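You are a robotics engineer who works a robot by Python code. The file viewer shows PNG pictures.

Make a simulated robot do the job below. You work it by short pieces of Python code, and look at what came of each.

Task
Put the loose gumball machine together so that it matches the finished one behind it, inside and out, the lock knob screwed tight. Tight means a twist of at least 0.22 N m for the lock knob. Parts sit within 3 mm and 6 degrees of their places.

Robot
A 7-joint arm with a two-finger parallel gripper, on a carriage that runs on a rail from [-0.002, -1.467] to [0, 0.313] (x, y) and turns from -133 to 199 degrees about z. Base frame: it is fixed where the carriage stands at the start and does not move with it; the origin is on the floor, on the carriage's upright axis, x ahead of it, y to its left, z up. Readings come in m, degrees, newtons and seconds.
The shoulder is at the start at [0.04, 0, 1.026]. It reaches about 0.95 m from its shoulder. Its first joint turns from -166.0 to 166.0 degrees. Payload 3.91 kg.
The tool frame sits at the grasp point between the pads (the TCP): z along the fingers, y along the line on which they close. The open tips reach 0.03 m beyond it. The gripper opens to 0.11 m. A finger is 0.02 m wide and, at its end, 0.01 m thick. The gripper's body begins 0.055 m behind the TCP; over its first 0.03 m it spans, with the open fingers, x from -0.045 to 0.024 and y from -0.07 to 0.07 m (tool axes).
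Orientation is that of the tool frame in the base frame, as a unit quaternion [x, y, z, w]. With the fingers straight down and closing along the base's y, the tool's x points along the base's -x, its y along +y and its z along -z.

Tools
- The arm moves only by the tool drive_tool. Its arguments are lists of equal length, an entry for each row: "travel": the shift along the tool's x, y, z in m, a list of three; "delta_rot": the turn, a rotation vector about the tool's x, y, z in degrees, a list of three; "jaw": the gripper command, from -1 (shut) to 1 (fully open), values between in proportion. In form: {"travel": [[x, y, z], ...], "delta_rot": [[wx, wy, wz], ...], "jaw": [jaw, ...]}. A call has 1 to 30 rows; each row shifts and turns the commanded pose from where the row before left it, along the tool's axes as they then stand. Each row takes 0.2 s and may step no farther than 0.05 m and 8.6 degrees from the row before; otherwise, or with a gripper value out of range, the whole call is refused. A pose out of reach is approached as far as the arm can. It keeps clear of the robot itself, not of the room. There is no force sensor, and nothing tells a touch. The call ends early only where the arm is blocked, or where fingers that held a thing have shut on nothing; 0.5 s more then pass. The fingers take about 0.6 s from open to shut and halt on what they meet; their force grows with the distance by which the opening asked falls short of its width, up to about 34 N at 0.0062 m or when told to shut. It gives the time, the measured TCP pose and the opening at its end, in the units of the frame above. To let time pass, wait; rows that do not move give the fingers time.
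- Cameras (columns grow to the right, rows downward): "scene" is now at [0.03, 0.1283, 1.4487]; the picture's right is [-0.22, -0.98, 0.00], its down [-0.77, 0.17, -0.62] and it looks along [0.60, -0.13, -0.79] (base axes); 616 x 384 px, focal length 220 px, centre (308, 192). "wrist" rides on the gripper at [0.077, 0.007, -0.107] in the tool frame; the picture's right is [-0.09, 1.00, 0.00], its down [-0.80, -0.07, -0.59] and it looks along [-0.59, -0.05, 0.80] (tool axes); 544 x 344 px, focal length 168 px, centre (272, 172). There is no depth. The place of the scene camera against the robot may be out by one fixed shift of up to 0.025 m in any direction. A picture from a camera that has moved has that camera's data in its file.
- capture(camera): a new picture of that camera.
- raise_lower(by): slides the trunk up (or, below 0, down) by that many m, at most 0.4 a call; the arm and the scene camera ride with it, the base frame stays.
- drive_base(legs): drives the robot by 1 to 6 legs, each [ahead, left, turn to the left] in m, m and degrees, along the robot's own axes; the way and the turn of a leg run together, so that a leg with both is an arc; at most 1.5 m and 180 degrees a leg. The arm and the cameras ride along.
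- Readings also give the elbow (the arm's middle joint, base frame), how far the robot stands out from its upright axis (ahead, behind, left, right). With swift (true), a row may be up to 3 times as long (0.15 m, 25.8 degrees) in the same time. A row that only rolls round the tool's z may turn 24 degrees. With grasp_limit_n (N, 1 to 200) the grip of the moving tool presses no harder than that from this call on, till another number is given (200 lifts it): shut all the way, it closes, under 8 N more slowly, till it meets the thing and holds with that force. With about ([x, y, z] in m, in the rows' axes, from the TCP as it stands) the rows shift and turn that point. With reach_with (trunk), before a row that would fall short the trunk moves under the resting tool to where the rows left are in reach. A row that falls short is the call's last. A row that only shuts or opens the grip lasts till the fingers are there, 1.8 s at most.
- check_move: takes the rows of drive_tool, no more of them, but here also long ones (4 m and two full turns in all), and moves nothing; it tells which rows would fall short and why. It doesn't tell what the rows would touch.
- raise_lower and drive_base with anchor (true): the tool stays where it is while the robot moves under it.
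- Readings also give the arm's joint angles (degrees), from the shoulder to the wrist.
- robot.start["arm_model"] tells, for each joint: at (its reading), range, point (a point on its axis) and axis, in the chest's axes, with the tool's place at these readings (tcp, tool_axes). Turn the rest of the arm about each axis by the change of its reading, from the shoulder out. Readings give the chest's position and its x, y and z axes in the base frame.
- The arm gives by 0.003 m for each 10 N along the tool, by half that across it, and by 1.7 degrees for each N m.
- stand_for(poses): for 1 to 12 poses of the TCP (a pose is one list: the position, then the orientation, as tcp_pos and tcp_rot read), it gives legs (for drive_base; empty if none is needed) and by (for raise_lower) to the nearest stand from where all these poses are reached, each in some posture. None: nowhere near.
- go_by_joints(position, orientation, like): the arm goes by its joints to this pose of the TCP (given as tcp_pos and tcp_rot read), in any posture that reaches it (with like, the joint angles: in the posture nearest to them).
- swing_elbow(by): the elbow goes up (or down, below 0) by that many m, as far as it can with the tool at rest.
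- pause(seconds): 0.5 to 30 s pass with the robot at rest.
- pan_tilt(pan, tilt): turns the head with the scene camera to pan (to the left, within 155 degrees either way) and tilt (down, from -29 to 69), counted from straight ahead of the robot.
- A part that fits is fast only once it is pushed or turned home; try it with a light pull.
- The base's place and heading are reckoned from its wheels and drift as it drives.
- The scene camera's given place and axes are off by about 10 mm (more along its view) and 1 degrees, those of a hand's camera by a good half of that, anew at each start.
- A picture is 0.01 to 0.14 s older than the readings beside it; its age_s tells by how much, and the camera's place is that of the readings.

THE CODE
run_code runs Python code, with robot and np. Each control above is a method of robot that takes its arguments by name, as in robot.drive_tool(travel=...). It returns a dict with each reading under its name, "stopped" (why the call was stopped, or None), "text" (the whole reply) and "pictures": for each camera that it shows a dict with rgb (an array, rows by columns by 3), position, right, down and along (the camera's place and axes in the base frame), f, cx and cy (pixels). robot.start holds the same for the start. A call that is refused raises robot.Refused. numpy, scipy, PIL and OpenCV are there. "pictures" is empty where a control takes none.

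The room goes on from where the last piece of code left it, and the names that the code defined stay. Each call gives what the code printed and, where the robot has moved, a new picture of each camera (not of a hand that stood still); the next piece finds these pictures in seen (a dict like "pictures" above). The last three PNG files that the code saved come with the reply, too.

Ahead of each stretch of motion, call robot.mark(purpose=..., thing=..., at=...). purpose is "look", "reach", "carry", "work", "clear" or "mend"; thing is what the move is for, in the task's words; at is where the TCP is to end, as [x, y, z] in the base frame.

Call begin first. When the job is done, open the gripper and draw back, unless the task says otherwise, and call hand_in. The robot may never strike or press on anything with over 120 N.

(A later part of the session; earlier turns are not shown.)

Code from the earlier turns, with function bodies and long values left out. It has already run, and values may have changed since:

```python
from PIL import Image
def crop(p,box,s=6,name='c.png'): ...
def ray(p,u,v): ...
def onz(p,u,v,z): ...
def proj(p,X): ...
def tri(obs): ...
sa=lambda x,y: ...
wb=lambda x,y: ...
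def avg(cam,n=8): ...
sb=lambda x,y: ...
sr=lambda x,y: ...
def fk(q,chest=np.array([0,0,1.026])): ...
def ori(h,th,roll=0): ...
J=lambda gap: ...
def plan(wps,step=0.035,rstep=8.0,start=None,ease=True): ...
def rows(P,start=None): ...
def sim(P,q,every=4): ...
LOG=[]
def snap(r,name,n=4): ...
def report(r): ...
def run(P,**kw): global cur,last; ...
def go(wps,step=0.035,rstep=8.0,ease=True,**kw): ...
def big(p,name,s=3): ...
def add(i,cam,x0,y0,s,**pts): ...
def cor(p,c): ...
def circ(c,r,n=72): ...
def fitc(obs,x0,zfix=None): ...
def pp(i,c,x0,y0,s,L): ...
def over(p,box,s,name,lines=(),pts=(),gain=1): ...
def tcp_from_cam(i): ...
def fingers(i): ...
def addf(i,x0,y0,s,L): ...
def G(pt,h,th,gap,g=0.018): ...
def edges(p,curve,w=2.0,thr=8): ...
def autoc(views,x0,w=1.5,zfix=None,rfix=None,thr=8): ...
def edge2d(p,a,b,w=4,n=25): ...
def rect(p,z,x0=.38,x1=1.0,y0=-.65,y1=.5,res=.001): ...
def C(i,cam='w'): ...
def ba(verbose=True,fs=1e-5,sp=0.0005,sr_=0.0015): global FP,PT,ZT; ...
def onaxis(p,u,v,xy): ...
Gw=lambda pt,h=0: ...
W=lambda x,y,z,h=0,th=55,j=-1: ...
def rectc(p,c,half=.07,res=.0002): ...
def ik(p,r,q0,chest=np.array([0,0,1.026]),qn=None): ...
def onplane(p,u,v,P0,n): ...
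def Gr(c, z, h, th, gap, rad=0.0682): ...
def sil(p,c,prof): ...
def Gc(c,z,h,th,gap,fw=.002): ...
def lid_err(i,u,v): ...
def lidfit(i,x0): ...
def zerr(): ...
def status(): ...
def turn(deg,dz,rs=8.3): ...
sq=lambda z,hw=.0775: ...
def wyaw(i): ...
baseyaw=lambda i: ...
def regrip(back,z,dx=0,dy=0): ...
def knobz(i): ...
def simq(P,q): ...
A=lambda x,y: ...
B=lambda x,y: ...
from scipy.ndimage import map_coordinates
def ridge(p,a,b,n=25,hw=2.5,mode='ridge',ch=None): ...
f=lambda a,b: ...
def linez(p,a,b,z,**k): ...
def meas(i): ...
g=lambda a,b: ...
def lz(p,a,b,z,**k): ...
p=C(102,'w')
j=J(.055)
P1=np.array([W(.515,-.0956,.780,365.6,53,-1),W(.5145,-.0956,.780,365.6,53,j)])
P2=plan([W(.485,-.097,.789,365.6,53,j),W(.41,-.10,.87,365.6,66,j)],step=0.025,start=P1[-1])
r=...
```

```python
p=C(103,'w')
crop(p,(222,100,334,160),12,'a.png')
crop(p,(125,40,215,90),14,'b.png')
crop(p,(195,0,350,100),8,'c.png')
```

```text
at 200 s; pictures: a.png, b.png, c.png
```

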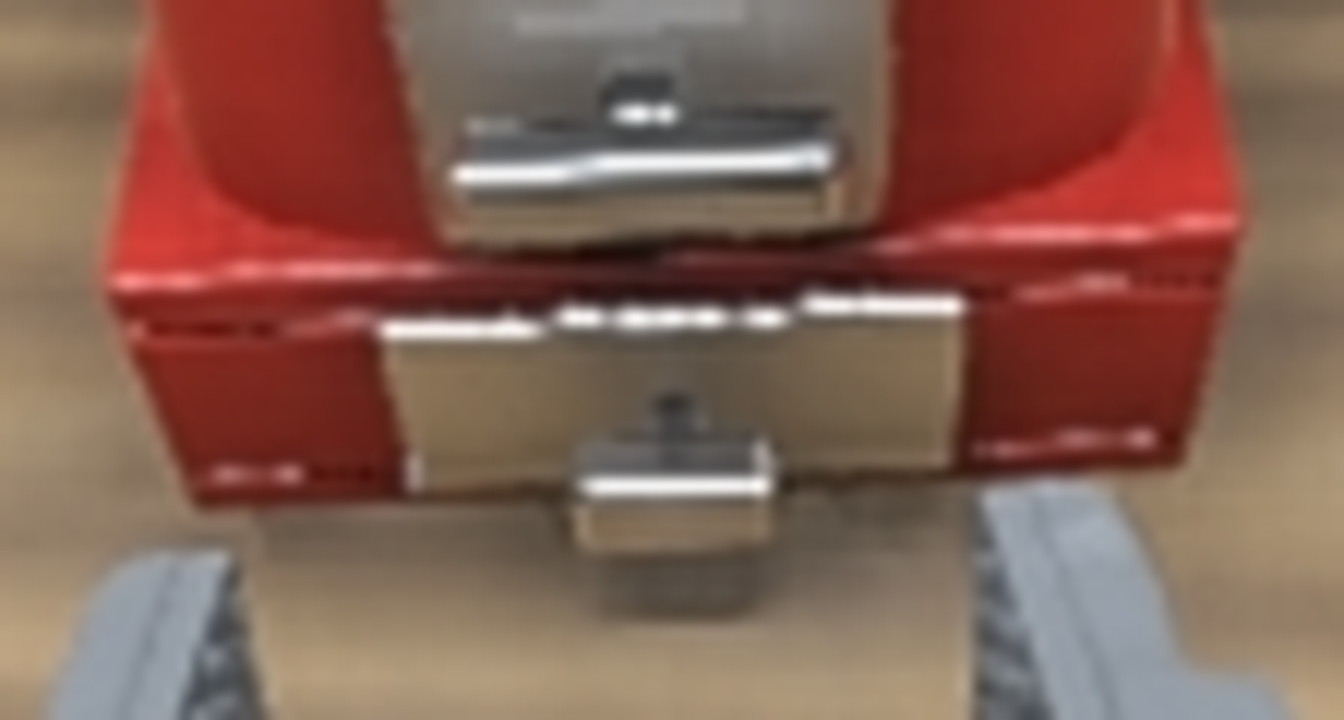

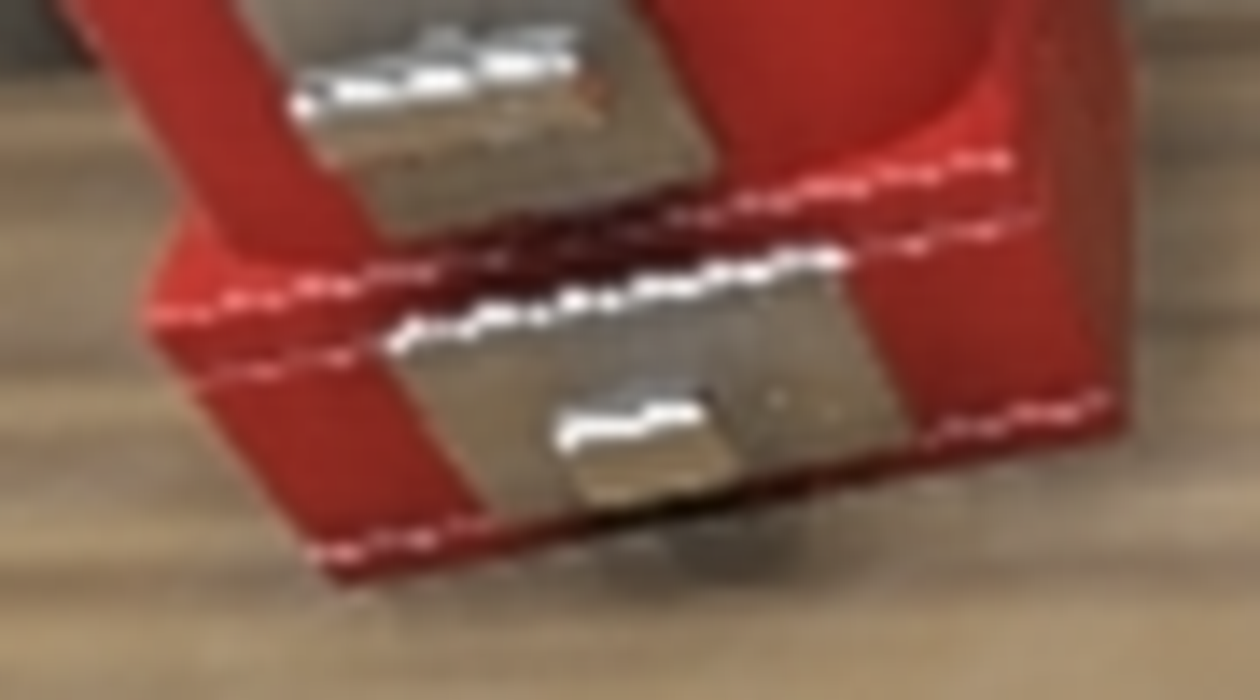

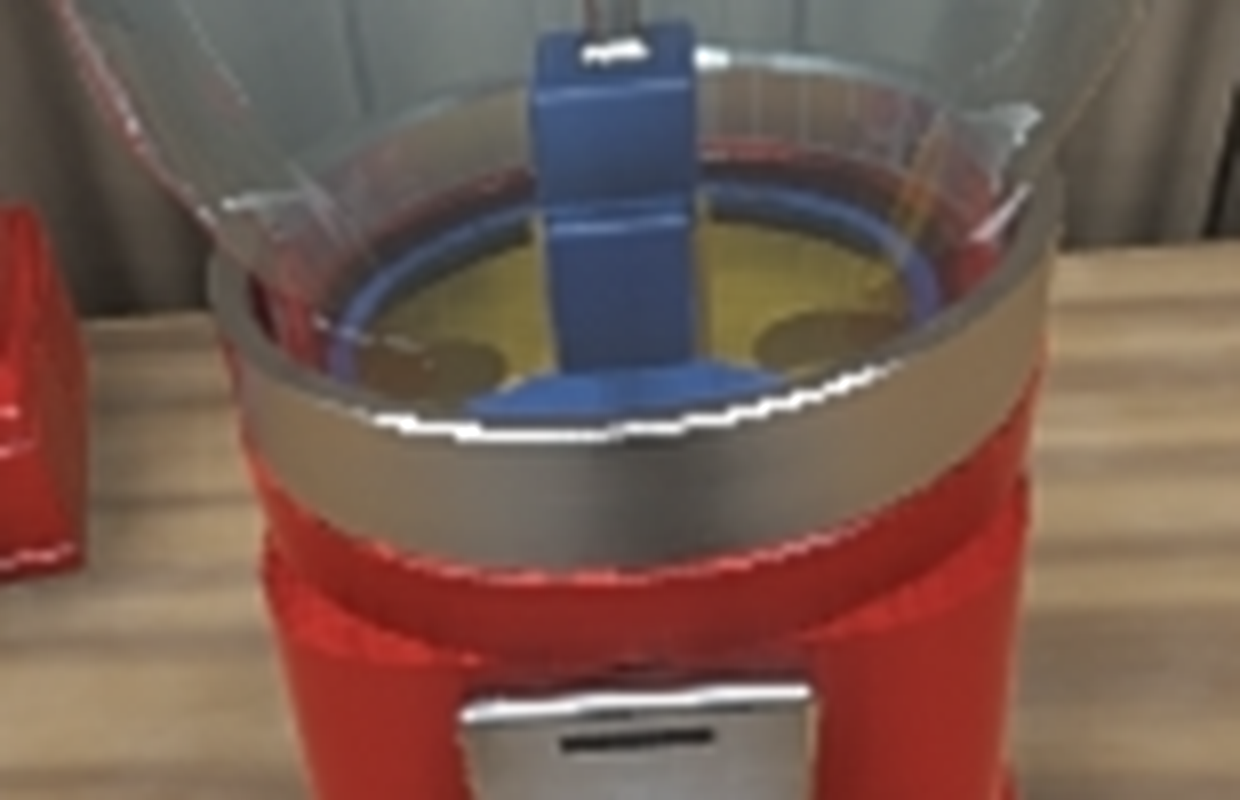

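```python
def rect(p,c,yaw,res=0.0002,name=None):
    a=np.radians(yaw);l=np.array([-np.sin(a),np.cos(a),0])
    s=np.arange(.09,-.09,-res);z=np.arange(.800,.730,-res)
    Sg,Z=np.meshgrid(s,z);X=np.array([c[0],c[1],0])+Sg[...,None]*l+Z[...,None]*np.array([0,0,1.])
    uv=proj(p,X.reshape(-1,3))
    im=np.stack([map_coordinates(p['rgb'][...,k].astype(float),[uv[:,1]-.5,uv[:,0]-.5],order=3) for k in range(3)],-1).reshape(*Z.shape,3)
    d=np.array(p['position'])-[c[0],c[1],.765];n=np.array([np.cos(a),np.sin(a),0])
    return np.clip(im,0,255).astype(np.uint8),d[2]/-(d@n),np.linalg.norm(d)
p=C(103,'w')
h=lambda a,b:(125+a/14,40+b/14)
A=onz(p,*h(338,590),.7415);B=onz(p,*h(1128,435),.7415);print(A,B)
cr=(A+B)/2;yr=np.degrees(np.arctan2((B-A)[0],-(B-A)[1]));print(cr,yr)
h=lambda a,b:(222+a/12,100+b/12)
A=onz(p,*h(195,508),.7415);B=onz(p,*h(1185,466),.7415);print(A,B)
cm=(A+B)/2;ym=np.degrees(np.arctan2((B-A)[0],-(B-A)[1]));print(cm,ym)
c=[]
for i in range(len(LOG)):
    try: q=C(i,'w')
    except Exception: continue
    X=np.array([[cr[0],cr[1]+.07,.75],[cr[0],cr[1]-.07,.75],[cr[0],cr[1],.79]])
    if ((X-q['position'])@np.array(q['along'])).min()<=0: continue
    uv=proj(q,X)
    if (uv>0).all() and (uv[:,0]<544).all() and (uv[:,1]<344).all():
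        d=np.array(q['position'])-[cr[0],cr[1],.765];c.append((i,round(np.linalg.norm(uv[0]-uv[1])),round(d[2]/-d[0],2)))
print(c)
```

```text
[0.7478 0.2609 0.7415] [0.7863 0.1137 0.7415]
[0.7671 0.1873 0.7415] 14.670777233009927
[ 0.5436 -0.0168  0.7415] [ 0.5512 -0.1698  0.7415]
[ 0.5474 -0.0933  0.7415] 2.830107708313169
[(0, 35, np.float64(0.8)), (2, 50, np.float64(0.89)), (3, 64, np.float64(0.61)), (5, 41, np.float64(1.91)), (6, 43, np.float64(2.18)), (7, 48, np.float64(1.94)), (8, 57, np.float64(1.55)), (9, 64, np.float64(1.32)), (10, 66, np.float64(1.23)), (11, 60, np.float64(1.15)), (12, 93, np.float64(1.04)), (13, 108, np.float64(0.96)), (24, 47, np.float64(3.14)), (25, 76, np.float64(2.14)), (26, 80, np.float64(2.11)), (27, 70, np.float64(2.41)), (32, 52, np.float64(2.64)), (33, 54, np.float64(2.57)), (34, 55, np.float64(2.51)), (35, 47, np.float64(2.74)), (39, 47, np.float64(3.18)), (40, 48, np.float64(3.14)), (41, 50, np.float64(2.99)), (42, 52, np.float64(2.85)), (43, 52, np.float64(2.86)), (44, 47, np.float64(3.33)), (45, 43, np.float64(3.35)), (49, 46, np.float64(5.66)), (50, 74, np.float64(6.38)), (55, 37, np.float64(1.88)), (56, 79, np.float64(1.89)), (59, 55, np.float64(5.74)), (60, 37, np.float64(3.59)), (61, 33, np.float64(2.29)), (62, 39, np.float64(1.83)), (63, 67, np.float64(1.83)), (67, 55, np.float64(5.6)), (68, 37, np.float64(3.53)), (69, 33, np.float64(2.3)), (70, 39, np.float64(1.84)), (71, 67, np.float64(1.83)), (75, 55, np.float64(5.68)), (76, 37, np.float64(3.52)), (77, 33, np.float64(2.29)), (78, 39, np.float64(1.84)), (79, 67, np.float64(1.83)), (83, 55, np.float64(5.56)), (84, 37, np.float64(3.52)), (85, 33, np.float64(2.31)), (86, 39, np.float64(1.83)), (87, 66, np.float64(1.82)), (88, 75, np.float64(1.85)), (89, 65, np.float64(1.98)),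 (90, 82, np.float64(0.48)), (103, 50, np.float64(0.52))]
at 200 s; pictures: none, as the robot has not moved
```

```python
out=[]
for i,c_,y_ in [(103,cm,ym),(12,cr,yr),(13,cr,yr),(9,cr,yr)]:
    im,t,d=rect(C(i,'w'),c_,y_);print(i,round(t,2),round(d,3));out.append(im)
Image.fromarray(np.vstack(out)).save('a.png')
out=[]
for i,c_,y_ in [(102,cm+[.003,0,0],ym),(25,cr,yr),(26,cr,yr),(88,cr,yr)]:
    im,t,d=rect(C(i,'w'),c_,y_);print(i,round(t,2),round(d,3));out.append(im)
Image.fromarray(np.vstack(out)).save('b.png')
```

```text
103 1.08 0.299
12 0.91 0.286
13 0.82 0.254
9 1.0 0.444
102 1.91 0.162
25 1.31 0.474
26 1.28 0.462
88 1.48 0.517
at 200 s; pictures: a.png, b.png
```

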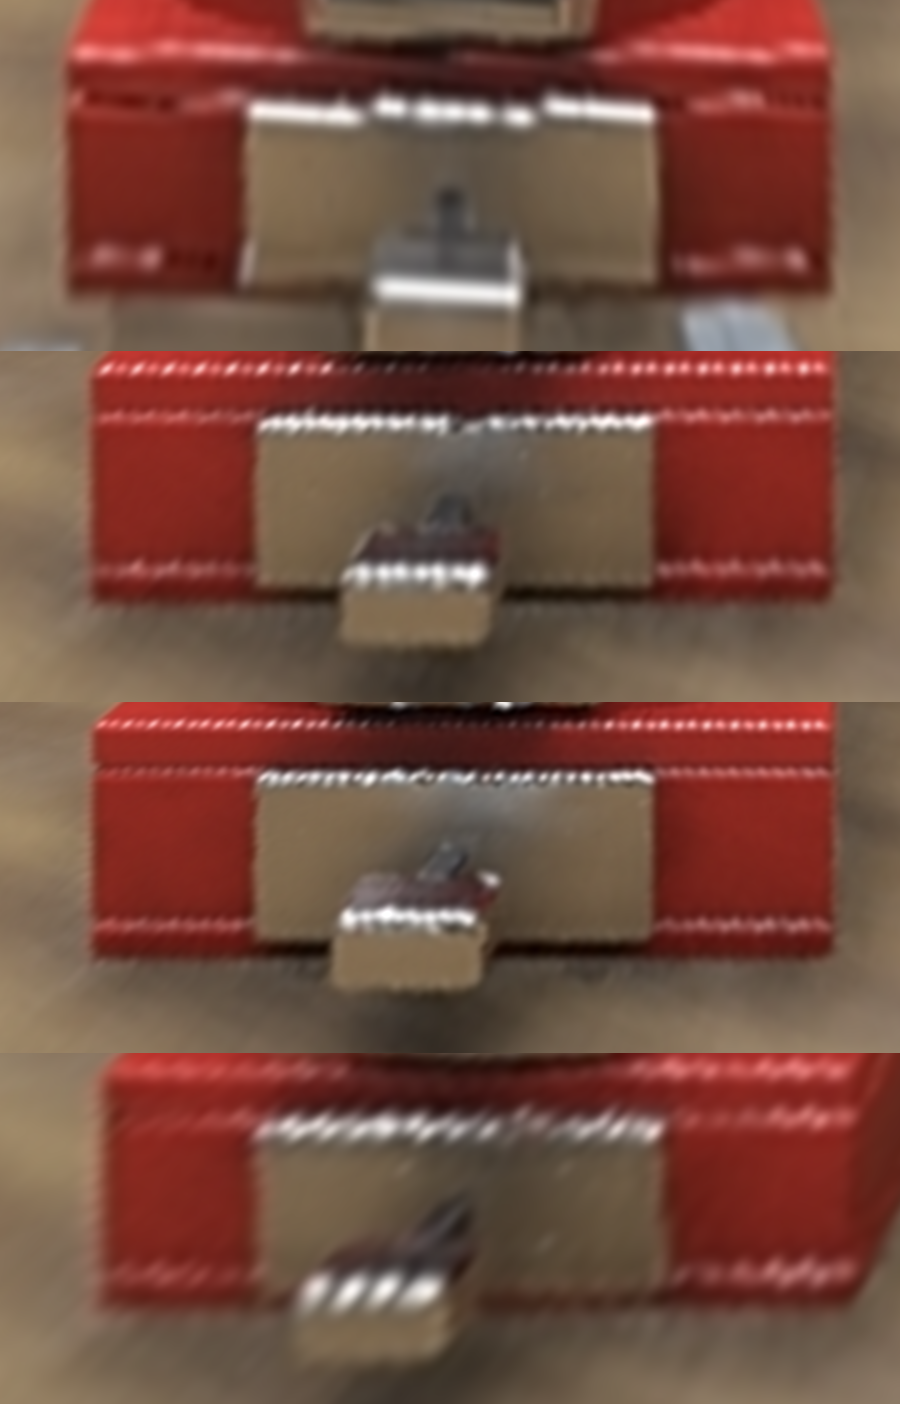

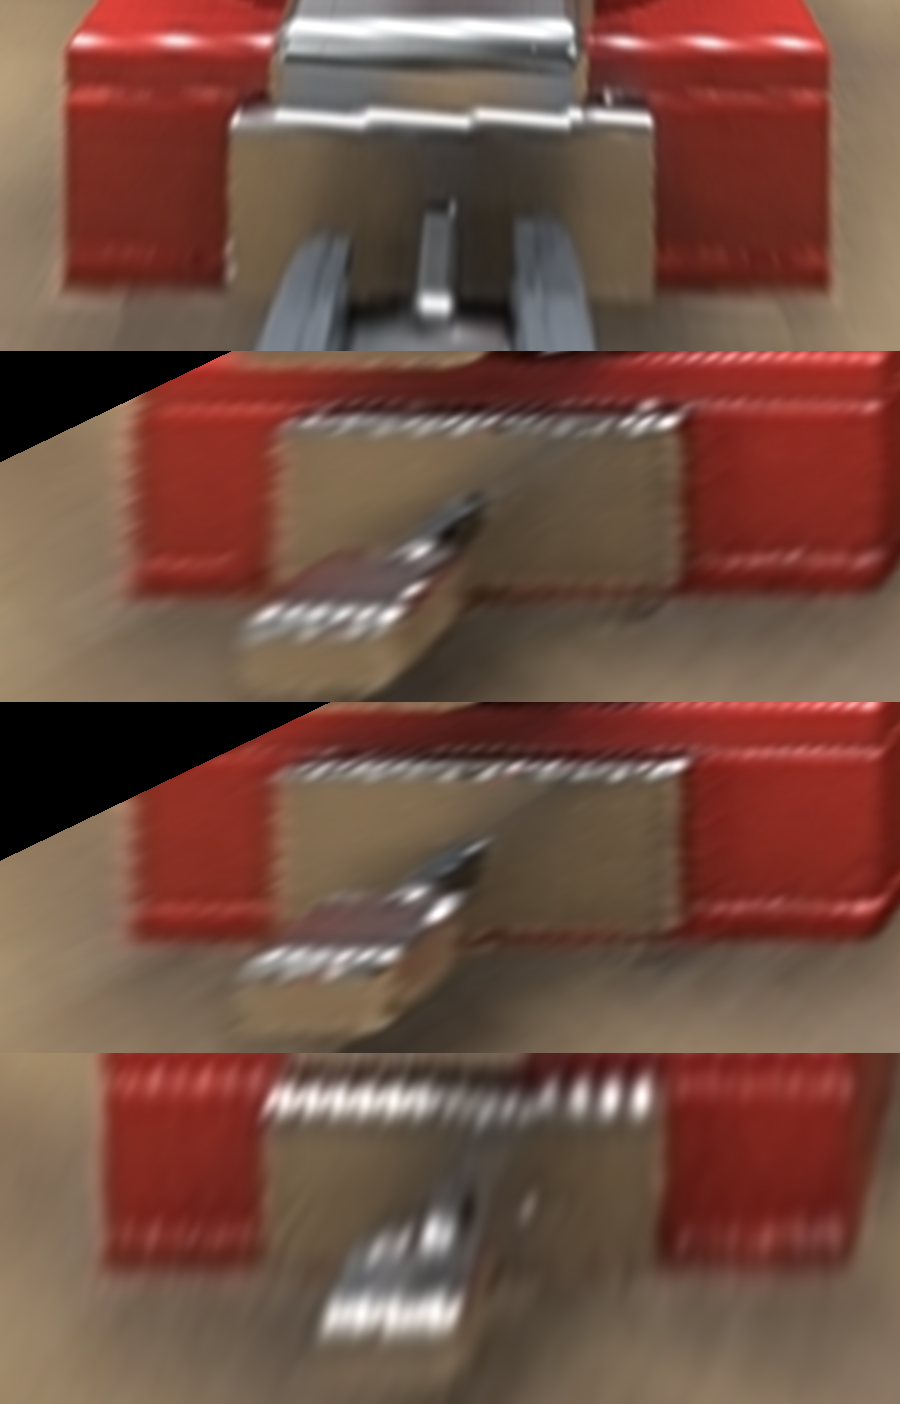

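Request:
hand_in()

```text
Handed in.
```

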